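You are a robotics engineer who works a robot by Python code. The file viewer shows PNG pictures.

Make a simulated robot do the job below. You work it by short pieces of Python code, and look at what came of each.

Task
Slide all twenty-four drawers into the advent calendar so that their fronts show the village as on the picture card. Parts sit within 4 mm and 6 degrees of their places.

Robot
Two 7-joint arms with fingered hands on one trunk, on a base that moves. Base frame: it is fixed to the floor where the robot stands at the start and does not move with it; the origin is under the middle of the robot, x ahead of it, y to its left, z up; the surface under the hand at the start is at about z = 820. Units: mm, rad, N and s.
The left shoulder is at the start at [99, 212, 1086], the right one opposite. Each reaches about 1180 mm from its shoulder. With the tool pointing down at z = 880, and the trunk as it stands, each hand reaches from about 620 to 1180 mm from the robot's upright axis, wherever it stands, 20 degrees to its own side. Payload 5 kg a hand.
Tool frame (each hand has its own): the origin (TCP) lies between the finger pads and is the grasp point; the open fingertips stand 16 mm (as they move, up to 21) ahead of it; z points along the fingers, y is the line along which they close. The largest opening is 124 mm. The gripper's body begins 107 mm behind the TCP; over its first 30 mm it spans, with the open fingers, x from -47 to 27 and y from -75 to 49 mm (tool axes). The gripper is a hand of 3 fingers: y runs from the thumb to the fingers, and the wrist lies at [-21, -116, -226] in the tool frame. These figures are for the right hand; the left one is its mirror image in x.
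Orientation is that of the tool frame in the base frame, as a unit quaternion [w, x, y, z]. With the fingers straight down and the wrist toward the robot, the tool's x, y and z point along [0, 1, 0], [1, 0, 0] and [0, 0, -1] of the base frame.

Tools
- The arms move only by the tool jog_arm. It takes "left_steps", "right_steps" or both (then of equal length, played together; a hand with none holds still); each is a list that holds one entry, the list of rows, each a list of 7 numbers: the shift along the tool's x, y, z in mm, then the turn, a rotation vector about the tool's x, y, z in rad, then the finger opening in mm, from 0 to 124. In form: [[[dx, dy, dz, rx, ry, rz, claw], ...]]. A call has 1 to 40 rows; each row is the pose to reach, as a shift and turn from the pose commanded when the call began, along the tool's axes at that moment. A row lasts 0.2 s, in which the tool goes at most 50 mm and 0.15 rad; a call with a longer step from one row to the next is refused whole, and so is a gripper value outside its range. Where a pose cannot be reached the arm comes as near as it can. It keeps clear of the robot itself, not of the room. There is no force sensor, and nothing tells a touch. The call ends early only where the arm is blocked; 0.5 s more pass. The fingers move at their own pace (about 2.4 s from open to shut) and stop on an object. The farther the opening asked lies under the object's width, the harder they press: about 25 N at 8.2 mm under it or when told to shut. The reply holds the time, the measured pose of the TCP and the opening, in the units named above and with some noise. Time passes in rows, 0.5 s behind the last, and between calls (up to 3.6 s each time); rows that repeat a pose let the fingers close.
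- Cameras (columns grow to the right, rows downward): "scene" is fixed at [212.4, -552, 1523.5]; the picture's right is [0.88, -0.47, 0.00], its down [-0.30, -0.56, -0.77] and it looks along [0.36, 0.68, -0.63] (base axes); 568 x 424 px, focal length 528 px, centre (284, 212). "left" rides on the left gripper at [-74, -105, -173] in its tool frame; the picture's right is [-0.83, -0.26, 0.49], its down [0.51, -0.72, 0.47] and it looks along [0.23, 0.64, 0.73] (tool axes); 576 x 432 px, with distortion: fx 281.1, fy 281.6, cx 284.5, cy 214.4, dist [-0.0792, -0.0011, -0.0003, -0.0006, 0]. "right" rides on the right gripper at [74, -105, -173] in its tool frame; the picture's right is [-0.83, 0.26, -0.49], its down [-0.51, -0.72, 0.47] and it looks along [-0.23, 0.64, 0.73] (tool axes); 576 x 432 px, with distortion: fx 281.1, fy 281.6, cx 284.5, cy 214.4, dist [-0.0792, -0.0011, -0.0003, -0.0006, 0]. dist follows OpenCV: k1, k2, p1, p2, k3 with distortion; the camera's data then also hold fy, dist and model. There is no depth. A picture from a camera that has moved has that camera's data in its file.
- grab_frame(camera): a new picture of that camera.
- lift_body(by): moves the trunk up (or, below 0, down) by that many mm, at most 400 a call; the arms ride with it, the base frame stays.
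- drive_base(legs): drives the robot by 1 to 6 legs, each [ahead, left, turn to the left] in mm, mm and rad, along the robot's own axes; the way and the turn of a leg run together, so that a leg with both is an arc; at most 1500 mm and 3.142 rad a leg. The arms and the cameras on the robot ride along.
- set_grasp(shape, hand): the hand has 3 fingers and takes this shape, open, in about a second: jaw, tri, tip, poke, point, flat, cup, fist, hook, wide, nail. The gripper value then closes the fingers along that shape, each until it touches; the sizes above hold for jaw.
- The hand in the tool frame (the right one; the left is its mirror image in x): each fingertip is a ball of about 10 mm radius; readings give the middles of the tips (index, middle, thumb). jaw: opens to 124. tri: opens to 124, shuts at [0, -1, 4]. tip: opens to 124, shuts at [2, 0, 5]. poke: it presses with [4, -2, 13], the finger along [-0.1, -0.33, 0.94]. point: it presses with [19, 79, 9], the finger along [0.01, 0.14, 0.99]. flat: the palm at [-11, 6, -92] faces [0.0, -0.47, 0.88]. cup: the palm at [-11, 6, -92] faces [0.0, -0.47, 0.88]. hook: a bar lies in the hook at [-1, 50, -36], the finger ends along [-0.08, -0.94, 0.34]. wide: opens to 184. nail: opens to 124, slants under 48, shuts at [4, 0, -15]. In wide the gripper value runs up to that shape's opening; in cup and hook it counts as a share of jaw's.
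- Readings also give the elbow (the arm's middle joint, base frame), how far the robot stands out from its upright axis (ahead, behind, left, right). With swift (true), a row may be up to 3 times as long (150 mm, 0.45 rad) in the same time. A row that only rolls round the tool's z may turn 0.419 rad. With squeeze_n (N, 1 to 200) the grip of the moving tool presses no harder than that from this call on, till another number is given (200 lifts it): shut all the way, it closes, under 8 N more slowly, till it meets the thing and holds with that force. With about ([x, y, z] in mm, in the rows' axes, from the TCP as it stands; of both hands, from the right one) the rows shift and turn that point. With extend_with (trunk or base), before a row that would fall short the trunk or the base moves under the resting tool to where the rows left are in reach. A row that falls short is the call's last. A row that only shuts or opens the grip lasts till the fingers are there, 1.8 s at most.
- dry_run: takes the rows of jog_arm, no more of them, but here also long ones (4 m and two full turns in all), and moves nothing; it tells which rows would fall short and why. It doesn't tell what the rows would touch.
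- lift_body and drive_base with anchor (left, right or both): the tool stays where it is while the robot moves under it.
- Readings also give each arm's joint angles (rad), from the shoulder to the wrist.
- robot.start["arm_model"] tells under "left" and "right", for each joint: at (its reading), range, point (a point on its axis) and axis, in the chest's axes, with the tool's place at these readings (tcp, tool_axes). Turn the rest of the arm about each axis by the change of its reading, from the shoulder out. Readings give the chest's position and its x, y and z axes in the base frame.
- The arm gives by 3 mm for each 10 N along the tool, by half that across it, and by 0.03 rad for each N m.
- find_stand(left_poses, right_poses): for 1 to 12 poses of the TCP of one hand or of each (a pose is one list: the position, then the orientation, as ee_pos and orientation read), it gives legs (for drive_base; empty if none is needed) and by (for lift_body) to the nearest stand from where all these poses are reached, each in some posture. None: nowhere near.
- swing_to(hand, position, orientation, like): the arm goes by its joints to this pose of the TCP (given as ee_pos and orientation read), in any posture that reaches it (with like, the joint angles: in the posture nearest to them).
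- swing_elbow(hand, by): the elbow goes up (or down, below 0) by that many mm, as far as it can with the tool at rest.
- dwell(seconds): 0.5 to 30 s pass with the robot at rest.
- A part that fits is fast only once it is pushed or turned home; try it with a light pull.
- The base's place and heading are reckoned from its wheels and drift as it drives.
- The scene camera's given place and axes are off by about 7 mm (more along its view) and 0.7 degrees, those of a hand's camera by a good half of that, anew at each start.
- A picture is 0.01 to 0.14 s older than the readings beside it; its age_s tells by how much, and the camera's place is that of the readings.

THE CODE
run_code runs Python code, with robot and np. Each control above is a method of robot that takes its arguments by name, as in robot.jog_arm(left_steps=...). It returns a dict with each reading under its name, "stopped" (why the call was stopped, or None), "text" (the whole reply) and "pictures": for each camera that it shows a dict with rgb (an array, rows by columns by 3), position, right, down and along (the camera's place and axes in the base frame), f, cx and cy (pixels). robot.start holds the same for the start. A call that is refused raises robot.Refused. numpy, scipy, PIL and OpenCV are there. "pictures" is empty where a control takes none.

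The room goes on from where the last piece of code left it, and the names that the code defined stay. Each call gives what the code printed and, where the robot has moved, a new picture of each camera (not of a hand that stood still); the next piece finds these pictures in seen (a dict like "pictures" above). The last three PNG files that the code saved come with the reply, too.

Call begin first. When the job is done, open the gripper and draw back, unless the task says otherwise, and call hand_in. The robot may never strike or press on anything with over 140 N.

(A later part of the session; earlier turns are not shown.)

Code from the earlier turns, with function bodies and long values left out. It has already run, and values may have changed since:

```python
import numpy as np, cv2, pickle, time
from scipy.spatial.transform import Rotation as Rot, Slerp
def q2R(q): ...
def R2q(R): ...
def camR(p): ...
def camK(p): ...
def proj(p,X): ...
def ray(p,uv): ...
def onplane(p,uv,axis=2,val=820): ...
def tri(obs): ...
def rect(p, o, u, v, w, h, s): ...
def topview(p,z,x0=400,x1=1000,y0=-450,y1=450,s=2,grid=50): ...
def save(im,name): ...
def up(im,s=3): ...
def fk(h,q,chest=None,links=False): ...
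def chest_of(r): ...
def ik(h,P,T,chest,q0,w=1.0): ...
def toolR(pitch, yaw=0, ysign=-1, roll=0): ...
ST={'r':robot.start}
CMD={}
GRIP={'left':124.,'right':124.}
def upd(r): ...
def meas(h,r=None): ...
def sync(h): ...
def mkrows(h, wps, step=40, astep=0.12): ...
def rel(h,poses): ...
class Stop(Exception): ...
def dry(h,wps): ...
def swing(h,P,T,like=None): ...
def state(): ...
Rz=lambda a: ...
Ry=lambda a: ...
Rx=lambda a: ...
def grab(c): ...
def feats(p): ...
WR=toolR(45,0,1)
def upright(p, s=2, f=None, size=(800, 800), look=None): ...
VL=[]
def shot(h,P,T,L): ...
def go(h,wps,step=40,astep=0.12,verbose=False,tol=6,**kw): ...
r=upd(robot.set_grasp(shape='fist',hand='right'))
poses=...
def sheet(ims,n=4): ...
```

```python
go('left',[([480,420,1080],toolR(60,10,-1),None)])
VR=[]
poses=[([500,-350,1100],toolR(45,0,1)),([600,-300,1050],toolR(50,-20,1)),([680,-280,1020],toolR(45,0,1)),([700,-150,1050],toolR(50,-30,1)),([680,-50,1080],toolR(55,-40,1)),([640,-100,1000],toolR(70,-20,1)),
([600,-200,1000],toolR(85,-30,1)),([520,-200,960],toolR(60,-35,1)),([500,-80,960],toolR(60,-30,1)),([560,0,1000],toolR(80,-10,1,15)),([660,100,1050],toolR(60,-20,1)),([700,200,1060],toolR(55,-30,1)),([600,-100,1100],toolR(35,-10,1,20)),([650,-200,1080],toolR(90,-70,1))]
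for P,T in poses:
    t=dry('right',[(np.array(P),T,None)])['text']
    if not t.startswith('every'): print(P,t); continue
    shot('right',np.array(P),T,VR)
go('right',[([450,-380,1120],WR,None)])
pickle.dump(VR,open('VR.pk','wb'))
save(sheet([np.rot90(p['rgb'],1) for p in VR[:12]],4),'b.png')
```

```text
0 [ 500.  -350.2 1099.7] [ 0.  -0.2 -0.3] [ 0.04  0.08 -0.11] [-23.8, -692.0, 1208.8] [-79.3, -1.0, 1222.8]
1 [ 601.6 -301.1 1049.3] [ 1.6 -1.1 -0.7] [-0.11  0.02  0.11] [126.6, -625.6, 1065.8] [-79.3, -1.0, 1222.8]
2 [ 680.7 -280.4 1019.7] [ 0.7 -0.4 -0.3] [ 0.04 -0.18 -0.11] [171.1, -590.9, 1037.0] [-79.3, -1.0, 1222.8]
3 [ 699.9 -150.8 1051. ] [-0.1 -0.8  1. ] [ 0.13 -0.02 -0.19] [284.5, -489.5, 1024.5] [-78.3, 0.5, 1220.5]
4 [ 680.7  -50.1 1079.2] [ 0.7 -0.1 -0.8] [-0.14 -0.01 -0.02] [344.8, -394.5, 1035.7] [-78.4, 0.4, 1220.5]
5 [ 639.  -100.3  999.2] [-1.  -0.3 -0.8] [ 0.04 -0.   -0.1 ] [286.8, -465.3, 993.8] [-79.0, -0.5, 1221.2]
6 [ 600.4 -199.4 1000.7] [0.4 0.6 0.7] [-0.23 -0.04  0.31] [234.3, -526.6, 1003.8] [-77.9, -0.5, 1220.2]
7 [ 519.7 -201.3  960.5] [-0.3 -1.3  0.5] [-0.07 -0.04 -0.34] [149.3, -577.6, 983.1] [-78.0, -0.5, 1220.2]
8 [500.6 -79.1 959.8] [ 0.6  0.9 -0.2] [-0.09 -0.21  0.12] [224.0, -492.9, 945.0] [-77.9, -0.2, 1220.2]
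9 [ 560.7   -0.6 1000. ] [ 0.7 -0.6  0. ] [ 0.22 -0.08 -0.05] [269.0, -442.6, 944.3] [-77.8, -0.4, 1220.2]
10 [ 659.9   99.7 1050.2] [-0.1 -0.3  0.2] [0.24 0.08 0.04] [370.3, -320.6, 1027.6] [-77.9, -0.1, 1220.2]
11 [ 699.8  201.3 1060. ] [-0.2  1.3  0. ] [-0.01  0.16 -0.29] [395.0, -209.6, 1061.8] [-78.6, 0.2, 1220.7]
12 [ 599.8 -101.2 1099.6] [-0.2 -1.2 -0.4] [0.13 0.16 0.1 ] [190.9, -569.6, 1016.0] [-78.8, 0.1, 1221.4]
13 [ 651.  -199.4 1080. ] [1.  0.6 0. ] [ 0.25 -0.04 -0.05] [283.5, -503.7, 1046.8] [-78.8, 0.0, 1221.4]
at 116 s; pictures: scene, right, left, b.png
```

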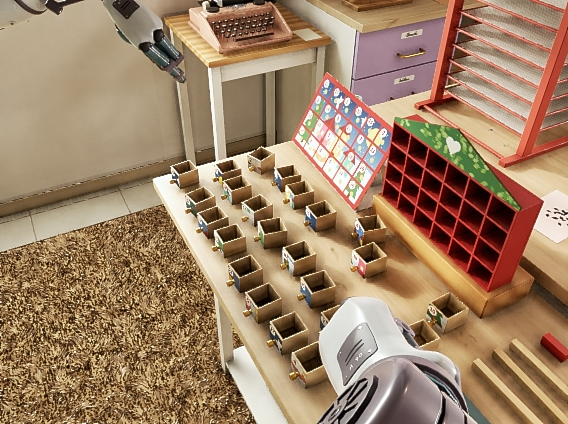

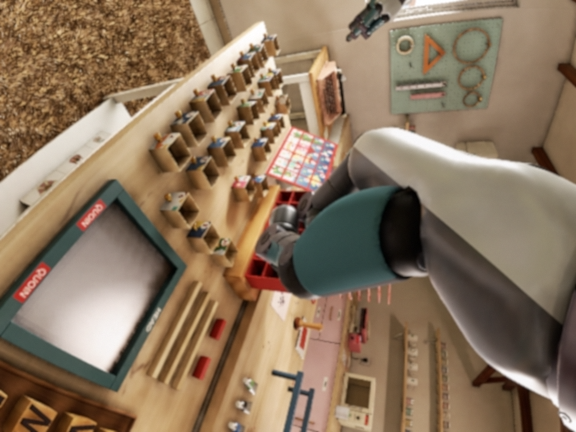

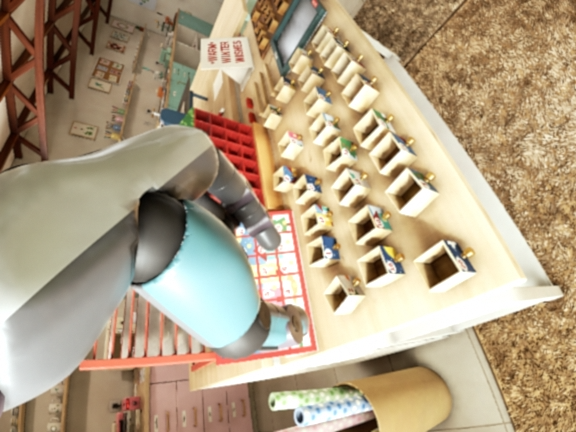

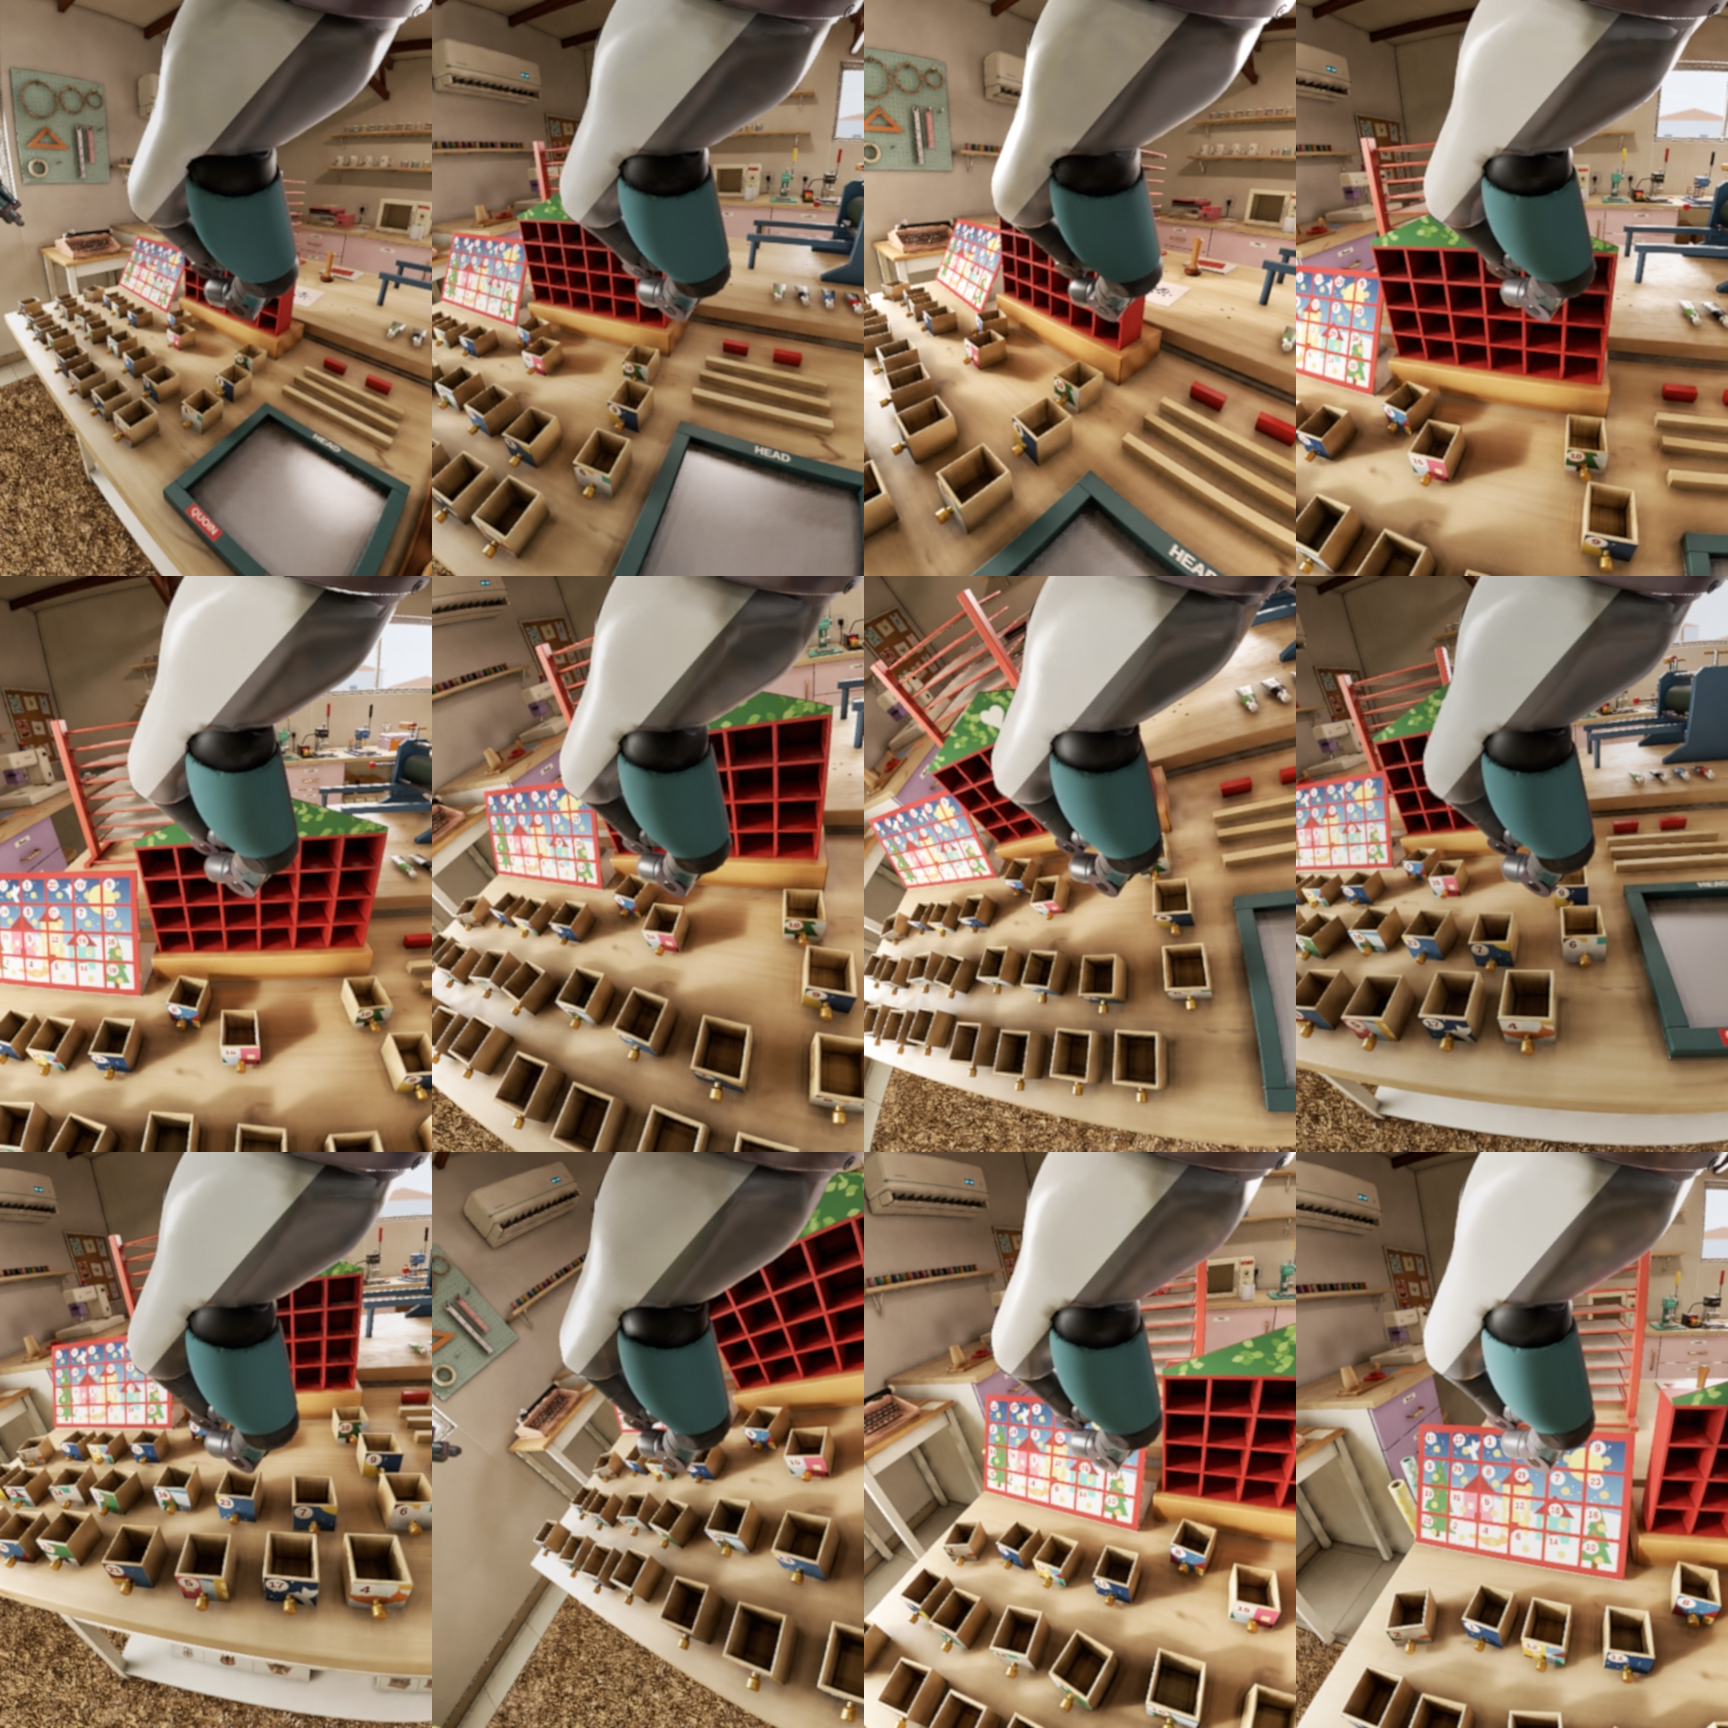

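View /workdir/runs/start0/a.png

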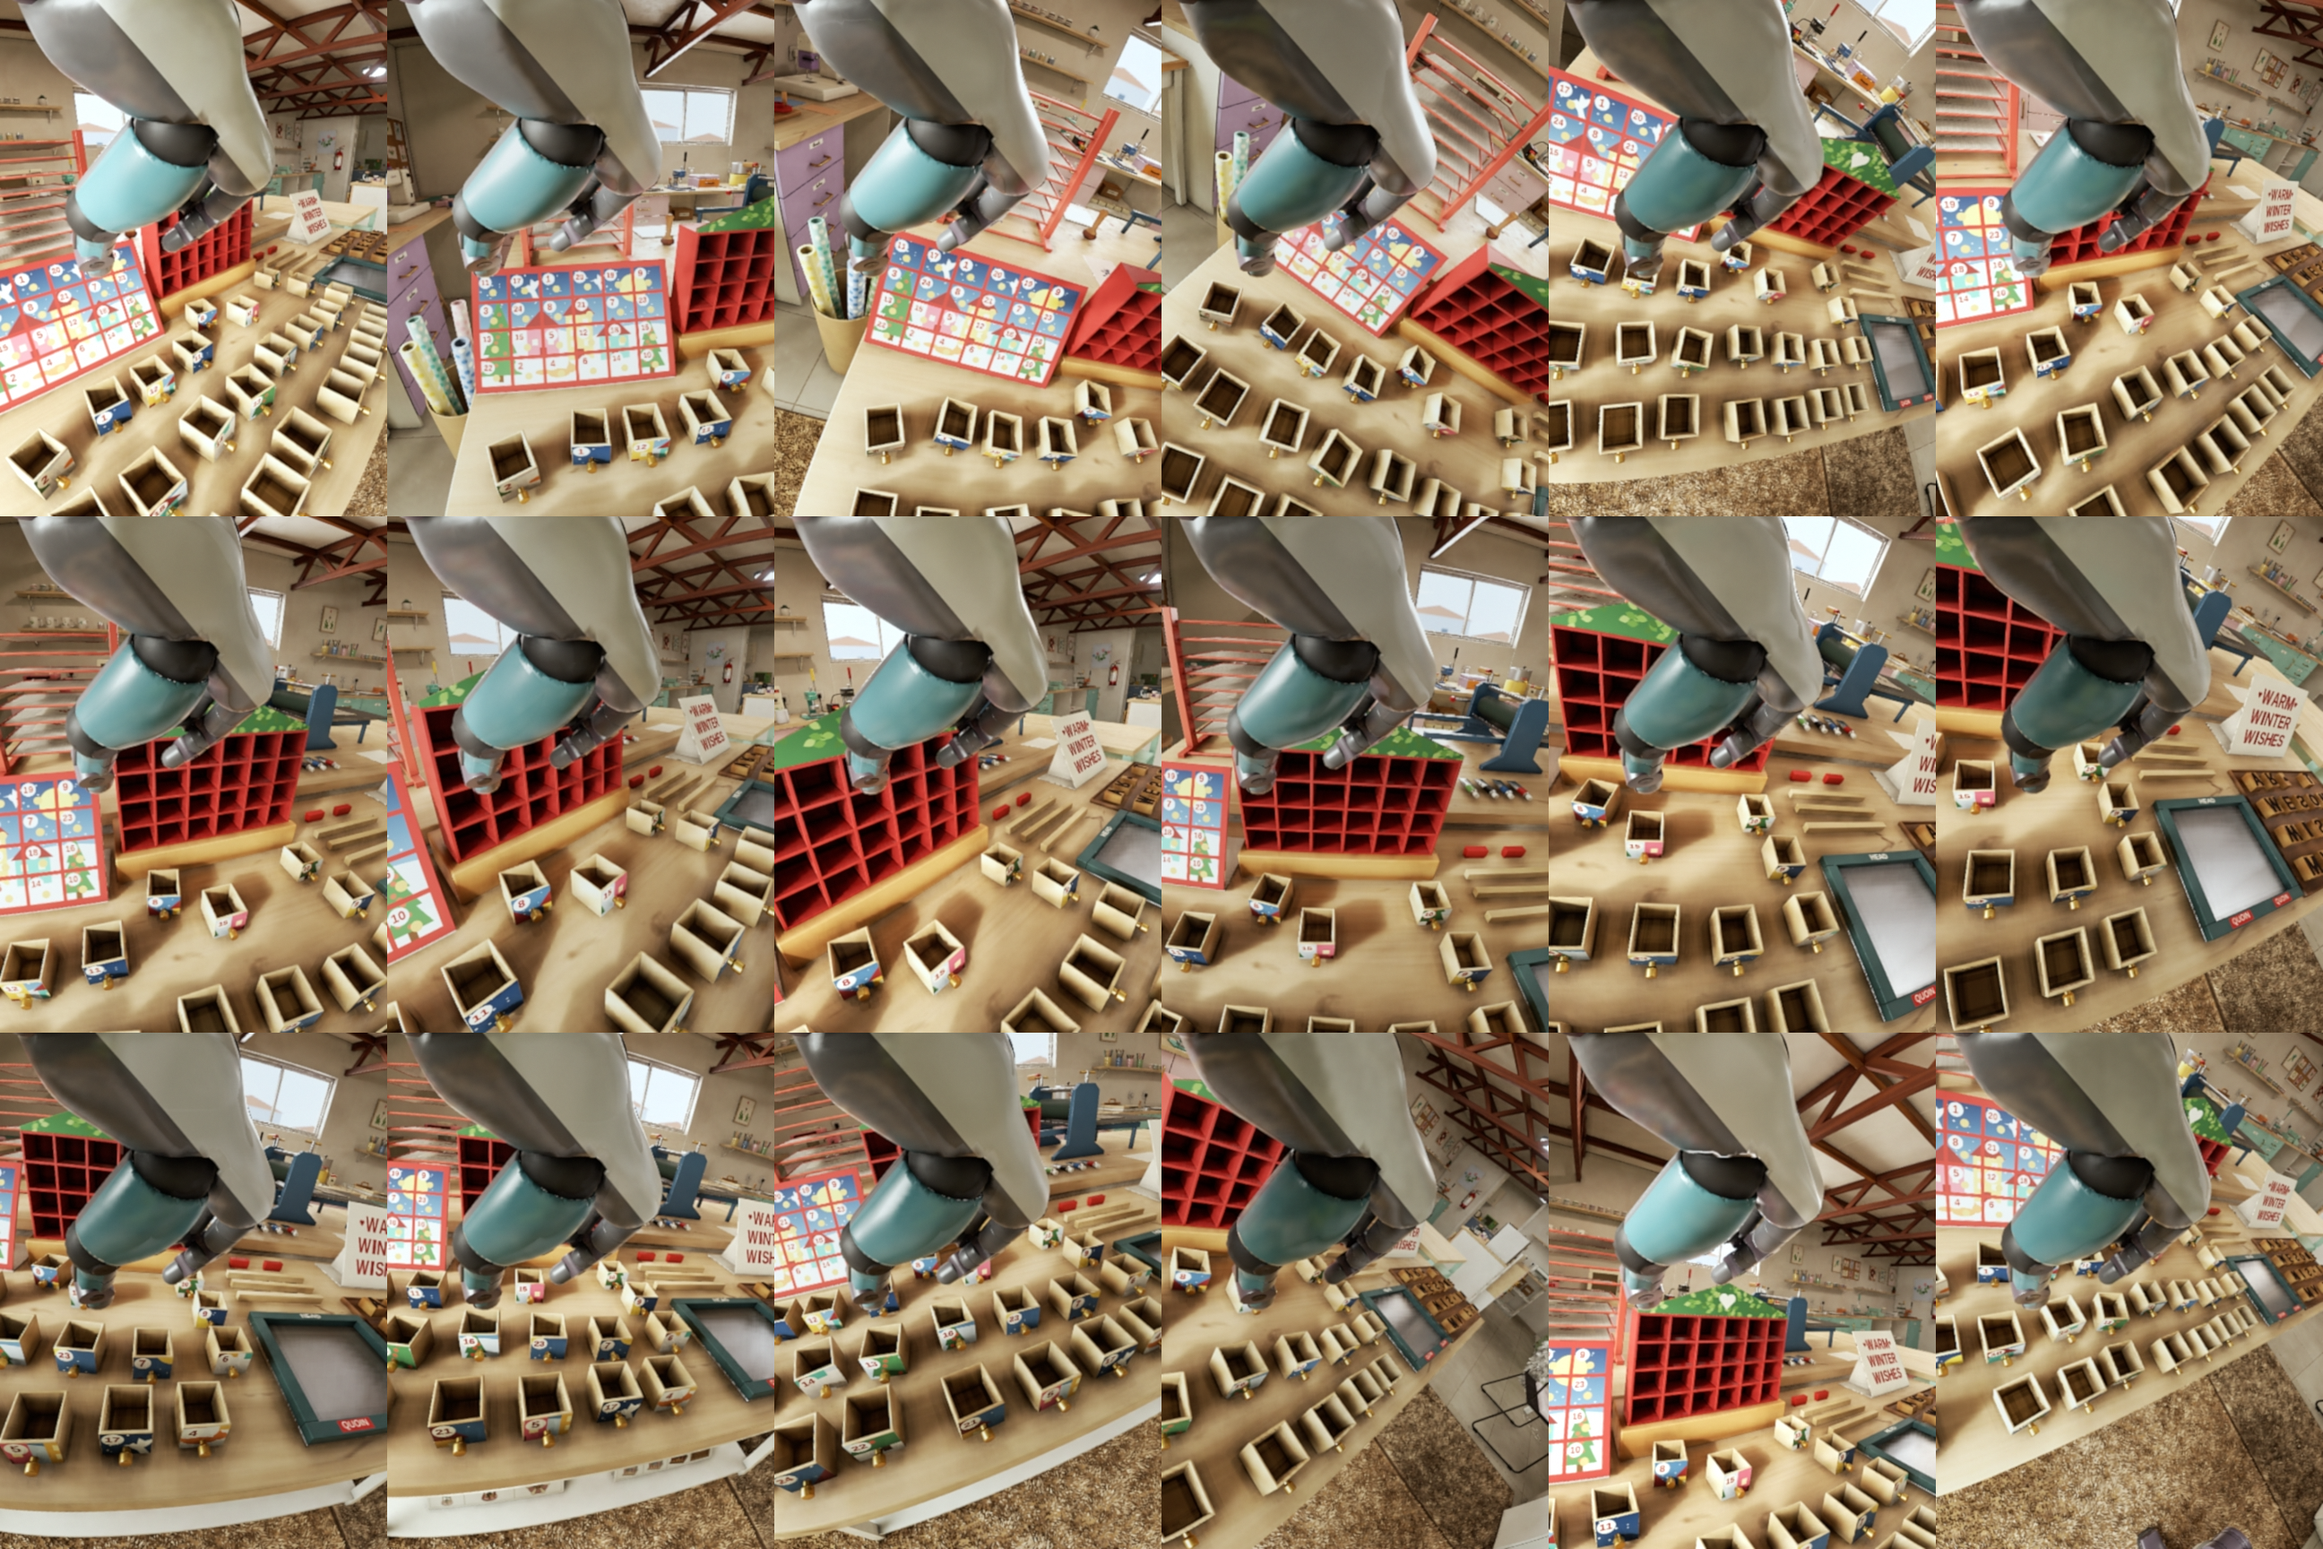

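```python
mL=np.ones((432,576),np.uint8); cv2.fillPoly(mL,[np.array([[0,160],[100,140],[180,118],[215,130],[225,150],[290,230],[285,260],[262,262],[270,295],[315,300],[315,350],[240,365],[205,355],[130,298],[95,365],[30,410],[0,420]])],0)
mR=np.ones((432,576),np.uint8); cv2.fillPoly(mR,[np.array([[576,170],[480,145],[390,118],[355,135],[340,155],[298,200],[265,205],[250,250],[270,295],[310,305],[390,295],[425,290],[470,360],[540,410],[576,420]])],0)
V=VL+VR
def rootsift(d): d=d/(d.sum(1,keepdims=True)+1e-6); return np.sqrt(d)
FE=[]
for p in V:
    k,d=feats(p); m=(mL if p['cam']=='left' else mR)
    ok=m[np.clip(k[:,1].round().astype(int),0,431),np.clip(k[:,0].round().astype(int),0,575)]>0
    k,d=k[ok],rootsift(d[ok]); FE.append((k,d,ray(p,k)))
print([len(f[0]) for f in FE])
t0=time.time(); M=[]
for i in range(len(V)):
    for j in range(i+1,len(V)):
        ki,di,ri=FE[i]; kj,dj,rj=FE[j]
        b=V[j]['position']-V[i]['position']; b=b/np.linalg.norm(b)
        n=np.cross(ri,b); n/=np.linalg.norm(n,axis=1,keepdims=True)
        ep=np.abs(n@rj.T)
        S_=di@dj.T; S_[ep>0.03]=0
        S_[(ri@b)[:,None]<(rj@b)[None,:]-0.02]=0
        a=S_.argmax(1); s1=S_[np.arange(len(a)),a]; back=S_.argmax(0)
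        S_[np.arange(len(a)),a]=0; s2=S_.max(1)
        d1=np.sqrt(np.maximum(2-2*s1,0)); d2=np.sqrt(np.maximum(2-2*s2,0))
        ok=(back[a]==np.arange(len(a)))&(d1<0.7*d2)&(d1<0.36)
        for u in np.where(ok)[0]: M.append((d1[u],i,u,j,a[u]))
print(len(M),time.time()-t0)
M.sort(); par={}; mem={}
def find(x):
    while par.setdefault(x,x)!=x: x=par[x]
    return x
for d,i,u,j,v in M:
    a,b=find((i,u)),find((j,v))
    if a==b: continue
    ma,mb=mem.get(a,{a[0]:a[1]}),mem.get(b,{b[0]:b[1]})
    if set(ma)&set(mb): continue
    par[b]=a; mem[a]={**ma,**mb}; mem.pop(b,None)
TR=[]
for m in mem.values():
    if len(m)<3: continue
    obs=[(V[i],FE[i][0][u]) for i,u in m.items()]
    try: X,e=tri(obs)
    except: continue
    if max(e)<7 and np.linalg.norm(X-[600,0,900])<4000 and all((X-p['position'])@p['along']>50 for p,_ in obs): TR.append((X,[(i,FE[i][0][u]) for i,u in m.items()]))
print(len(TR),sum(len(t[1]) for t in TR),np.bincount([i for t in TR for i,_ in t[1]]))
```

```text
[3744, 3144, 2193, 4368, 4958, 2938, 2432, 3067, 2352, 4773, 3310, 2169, 1866, 2159, 1896, 1787, 3698, 2827, 3846, 4660, 4571, 2551, 7986, 3602, 1934, 1988, 1915, 2085, 2291, 3376, 2565, 3579, 3084, 2031, 2324, 2054, 2442]
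50354 183.7479772567749
3196 16858 [624 795 621 357 408 709 825 694 489 500 569 571 333 359 442 346 328 242 430 352 195 450 457 226 354 195 474 665 530 432 373 359 180 442 651 450 431]
at 116 s; pictures: none, as the robot has not moved
```

```python
import scipy.sparse as sp
from scipy.sparse.linalg import spsolve
def adj(p,he=None,dv=None):
    # he: camera-frame offset (t, rotvec); dv: world-frame correction about camera
    q=dict(p); R=camR(p); t=np.array(p['position'],float)
    if he is not None: t=t+R@he[:3]; R=R@Rot.from_rotvec(he[3:6]).as_matrix()
    if dv is not None: t=t+dv[:3]; R=Rot.from_rotvec(dv[3:6]).as_matrix()@R
    q['position']=t; q['right'],q['down'],q['along']=R.T; return q
oi=np.array([i for t in TR for i,_ in t[1]]); oj=np.array([j for j,t in enumerate(TR) for _ in t[1]]); ouv=np.array([uv for t in TR for _,uv in t[1]])
Xs=np.array([t[0] for t in TR]); nv=len(V); camid=np.array([0 if p['cam']=='left' else 1 for p in V])
idx=[np.where(oi==i)[0] for i in range(nv)]
def resid(he,dv,Xs):
    out=np.zeros_like(ouv)
    for i in range(nv): out[idx[i]]=proj(adj(V[i],he[camid[i]],dv[i]),Xs[oj[idx[i]]])-ouv[idx[i]]
    return out
def BA(he,dv,Xs,st,sr,iters=8,c=0.7):
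    he=he.copy(); dv=dv.copy(); Xs=Xs.copy(); N=len(ouv); eps=np.array([1e-2]*3+[1e-5]*3)
    for it in range(iters):
        r0=resid(he,dv,Xs); e=np.linalg.norm(r0,axis=1); w=1/np.sqrt(1+(e/c)**2)/0.35
        rows=[];cols=[];vals=[]
        def add(col,J):
            for a in (0,1): rows.append(np.arange(N)*2+a); cols.append(col); vals.append(J[:,a]*w)
        for k in range(6):
            d=np.zeros(6); d[k]=eps[k]
            add(camid[oi]*6+k,(resid(he+d,dv,Xs)-r0)/eps[k]); add(12+oi*6+k,(resid(he,dv+d,Xs)-r0)/eps[k])
        nc=12+6*nv
        for k in range(3):
            d=np.zeros(3); d[k]=.01; add(nc+oj*3+k,(resid(he,dv,Xs+d)-r0)/.01)
        J=sp.csr_matrix((np.concatenate(vals),(np.concatenate(rows),np.concatenate(cols))),shape=(2*N,nc+3*len(Xs)))
        H=(J.T@J).tocsc(); g=J.T@(r0*w[:,None]).ravel()
        pw=np.r_[np.tile([1/5**2]*3+[1/.01**2]*3,2),np.tile([1/st**2]*3+[1/sr**2]*3,nv)]
        A=H[:nc,:nc].toarray()+np.diag(pw); B=H[:nc,nc:].toarray(); D=H[nc:,nc:]
        ii=np.arange(len(Xs))*3
        Db=np.stack([np.stack([np.asarray(D[ii+a,ii+b]).ravel() for b in range(3)],-1) for a in range(3)],1)+1e-5*np.eye(3)
        Di=np.linalg.inv(Db); BD=np.einsum('cpa,pab->cpb',B.reshape(nc,-1,3),Di).reshape(nc,-1)
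        gc=g[:nc]+pw*np.r_[he.ravel(),dv.ravel()]
        Sx=A-BD@B.T; dc=-np.linalg.solve(Sx,gc-BD@g[nc:]); dx=-np.einsum('pab,pb->pa',Di,(g[nc:]+B.T@dc).reshape(-1,3))
        he+=dc[:12].reshape(2,6); dv+=dc[12:].reshape(-1,6); Xs+=np.clip(dx,-200,200)
    e=np.linalg.norm(resid(he,dv,Xs),axis=1); print('med',np.median(e),'p90',np.percentile(e,90))
    return he,dv,Xs,np.sqrt(np.diag(np.linalg.inv(Sx)))
he=np.zeros((2,6)); dv=np.zeros((nv,6))
he,dv,Xs,sd=BA(he,dv,Xs,0.01,1e-5,6,2); he,dv,Xs,sd=BA(he,dv,Xs,0.01,1e-5,4)
print(he[:,:3],np.degrees(he[:,3:]))
he,dv,Xs,sd=BA(he,dv,Xs,0.7,0.0015,8)
print(he[:,:3],np.degrees(he[:,3:]),sd[:3],np.degrees(sd[3:6]))
print(np.c_[dv[:,:3],np.degrees(dv[:,3:])])
```

```text
med 0.524496171555215 p90 1.31417424928122
med 0.4677955037412232 p90 1.472178222252079
[[ 3.51 -0.45  8.14]
 [-2.98  0.68  0.99]] [[-0.34  0.05 -0.02]
 [ 0.12 -0.09  0.01]]
med 0.2365185837011794 p90 0.8936950937779671
[[ 2.37 -0.19  7.92]
 [-1.22  0.93  1.36]] [[-0.31  0.13 -0.07]
 [ 0.16 -0.23  0.  ]] [0.41 0.4  0.41] [0.03 0.04 0.03]
[[-0.   -0.    0.22  0.02  0.04  0.  ]
 [-0.86  0.67 -0.37  0.02  0.09  0.07]
 [ 0.38  0.75  0.39  0.02  0.01  0.03]
 [ 0.25 -0.47 -0.12 -0.06  0.    0.02]
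 [ 0.35 -0.17 -0.17  0.08 -0.07  0.03]
 [-0.13 -0.48 -0.42  0.07 -0.01  0.01]
 [ 0.43  0.58 -0.73 -0.04 -0.02 -0.02]
 [-1.16 -0.23 -0.66 -0.01  0.13  0.02]
 [ 0.4  -0.52  0.71 -0.09 -0.09  0.02]
 [ 0.14 -0.54 -0.3  -0.02  0.01  0.02]
 [ 1.53  0.33  0.54  0.09 -0.11 -0.03]
 [ 0.07 -0.03  0.37  0.08  0.   -0.11]
 [-0.37 -0.24  0.65 -0.   -0.04  0.05]
 [-0.31 -0.28 -1.04 -0.06  0.04 -0.02]
 [ 0.   -0.2   1.24 -0.06  0.   -0.02]
 [-0.62 -0.19  0.05 -0.02 -0.05  0.05]
 [ 0.16 -0.31  0.14  0.   -0.   -0.05]
 [-0.02 -0.22 -0.26  0.04 -0.03 -0.05]
 [-0.34  0.79  0.15  0.02 -0.02 -0.06]
 [-0.47  0.86 -0.02 -0.09 -0.01 -0.07]
 [-0.27 -0.15  0.05 -0.04  0.03 -0.02]
 [ 0.6  -0.95  0.32 -0.05  0.04  0.07]
 [ 0.32  0.43  0.02  0.06  0.01  0.06]
 [ 0.31  0.44 -0.68  0.1  -0.08  0.02]
 [-1.81  0.18  0.35 -0.02  0.07  0.03]
 [ 0.49 -0.78 -0.39  0.02  0.   -0.08]
 [-0.12 -0.07 -0.46  0.04 -0.02  0.07]
 [ 0.34  0.4  -0.79 -0.05 -0.01  0.07]
 [ 1.04  0.44  0.34  0.05  0.03  0.08]
 [ 0.03 -0.24  0.49 -0.03  0.09  0.06]
 [ 0.73 -0.58  0.89 -0.03 -0.04 -0.01]
 [ 0.47 -0.06  0.78  0.03  0.05 -0.04]
 [ 0.42  0.79 -0.99 -0.05 -0.03 -0.02]
 [ 0.15  0.96 -0.86  0.01  0.04  0.01]
 [-1.19  0.06  0.45  0.04  0.   -0.07]
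 [-0.57 -1.17  0.44 -0.03 -0.09 -0.05]
 [-0.36  0.22 -0.33  0.04 -0.   -0.05]]
at 116 s; pictures: none, as the robot has not moved
```

```python
HE={'left':he[0].copy(),'right':he[1].copy()}
VA=[adj(p,he[camid[i]],dv[i]) for i,p in enumerate(V)]
pickle.dump((HE,VA),open('cal.pk','wb'))
nobs=np.bincount(oj); e=np.linalg.norm(resid(he,dv,Xs),axis=1); emax=np.zeros(len(Xs)); np.maximum.at(emax,oj,e)
G=Xs[(nobs>=4)&(emax<0.8)]
def planefit(Pts,thr=1.0):
    best=None
    for _ in range(500):
        a,b,c=Pts[np.random.choice(len(Pts),3,replace=False)]; n=np.cross(b-a,c-a); n/=np.linalg.norm(n)+1e-9
        ok=np.abs((Pts-a)@n)<thr
        if best is None or ok.sum()>best.sum(): best=ok
    Q=Pts[best]; c=Q.mean(0); n=np.linalg.svd(Q-c)[2][2]; return c,n,len(Q),len(Pts),np.std((Q-c)@n)
with np.printoptions(precision=4):
    print('cal',planefit(G[(G[:,0]>770)&(G[:,0]<820)&(G[:,1]>-210)&(G[:,1]<105)&(G[:,2]>880)]))
    cc=planefit(G[(G[:,0]>740)&(G[:,0]<900)&(G[:,1]>125)&(G[:,1]<440)&(G[:,2]>825)&(G[:,2]<1030)]); print('card',cc)
t=G[(G[:,0]>400)&(G[:,0]<780)&(G[:,1]>-260)&(G[:,1]<440)&(G[:,2]>790)&(G[:,2]<880)]; print(np.histogram(t[:,2],np.arange(810,876,2)))
MASK={'left':mL,'right':mR}
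def rectm(p,*a):
    q=dict(p); q['rgb']=MASK[p['cam']]*255; return rect(p,*a),rect(q,*a)>250
def avg(views,o,u,v,w,h,s,pw=4):
    acc=0;ws=0; n=np.cross(u,v); c=np.array(o)+np.array(u)*w/2+np.array(v)*h/2
    for p in views:
        im,m=rectm(p,o,u,v,w,h,s); d=c-p['position']; D=np.linalg.norm(d)
        if d@n<=0 or d@p['along']<0: continue
        wt=(abs(d@n)/D/D*300)**pw
        acc=acc+im*(m*wt)[...,None]; ws=ws+m*wt
    return (acc/(ws[...,None]+1e-12)).astype(np.uint8)
c,n=cc[0],cc[1]; n=n*np.sign(n[0]); u=np.cross(n,[0,0,1.]); u/=np.linalg.norm(u); v=np.cross(n,u)
CARD=(c-u*190-v*130,u,v)
save(avg(VA,*CARD,360,260,4,6),'card.png')
```

```text
cal (array([ 796.9683,  -45.8508, 1057.6499]), array([-1.    ,  0.0025,  0.0063]), 51, 60, np.float64(0.47096599894659885))
card (array([805.3917, 258.8606, 909.5456]), array([-0.8807,  0.0535,  0.4707]), 460, 534, np.float64(0.4318051890360156))
(array([ 0,  0,  0,  1,  4,  9,  6,  4,  8,  9,  9, 24, 17, 12, 11,  9,  9, 12, 12, 20, 17, 13, 17,  8,  3, 13,  3,  6,  5,  0,  0,  0]), array([810, 812, 814, 816, 818, 820, 822, 824, 826, 828, 830, 832, 834, 836, 838, 840, 842, 844, 846, 848, 850, 852, 854, 856, 858, 860, 862, 864, 866, 868,
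       870, 872, 874]))
at 116 s; pictures: card.png
```

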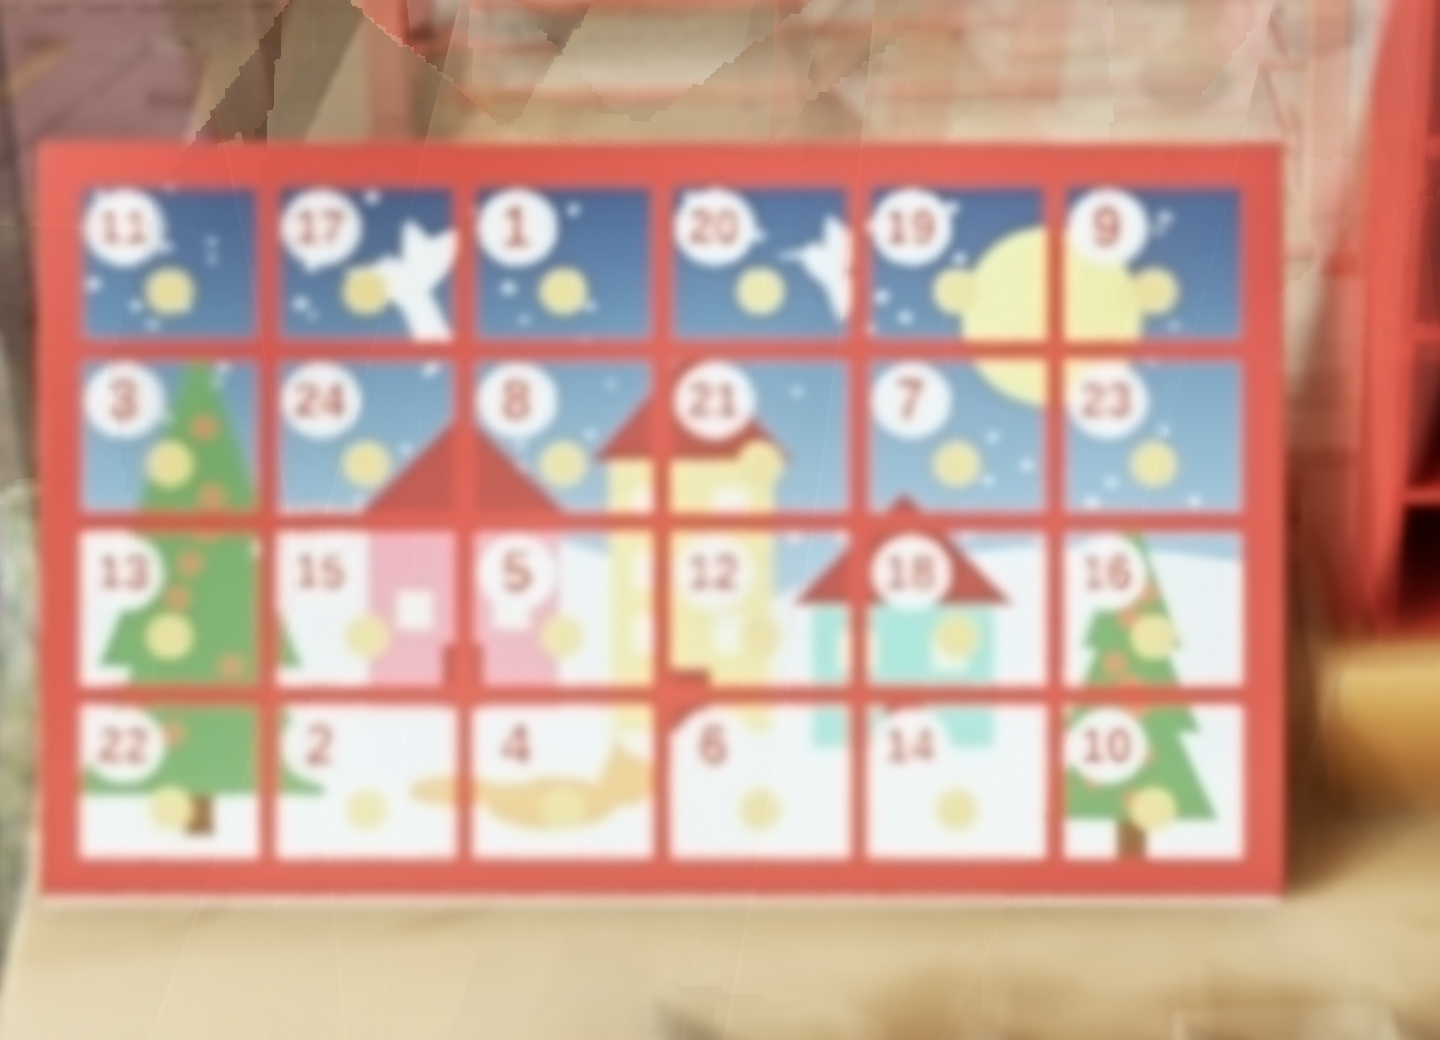

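```python
LAY=[[11,17,1,20,19,9],[3,24,8,21,7,23],[13,15,5,12,18,16],[22,2,4,6,14,10]]
SLOT={n:(i,j) for i,row in enumerate(LAY) for j,n in enumerate(row)}; assert sorted(SLOT)==list(range(1,25))
def gridlines(im,o1,o2,s,step=20,sg=(-1,-1)):
    im=im.copy()
    for k in range(0,int(im.shape[1]/s)+1,step):
        cv2.line(im,(int(k*s),0),(int(k*s),8),(0,255,255),1); cv2.putText(im,str(int(o1+sg[0]*k)),(int(k*s)+2,20),0,.4,(0,255,255),1)
    for k in range(0,int(im.shape[0]/s)+1,step):
        cv2.line(im,(0,int(k*s)),(8,int(k*s)),(0,255,255),1); cv2.putText(im,str(int(o2+sg[1]*k)),(10,int(k*s)+4),0,.4,(0,255,255),1)
    return im
F=avg(VA,[796.5,120,1120],[0,-1,0],[0,0,-1],340,310,4,3)
save(gridlines(F,120,1120,4),'cal.png')
Tp=avg(VA,[780,460,858.5],[0,-1,0],[-1,0,0],720,380,2.5,4)
save(gridlines(Tp,460,780,2.5),'top.png')
```

```text
at 116 s; pictures: cal.png, top.png
```

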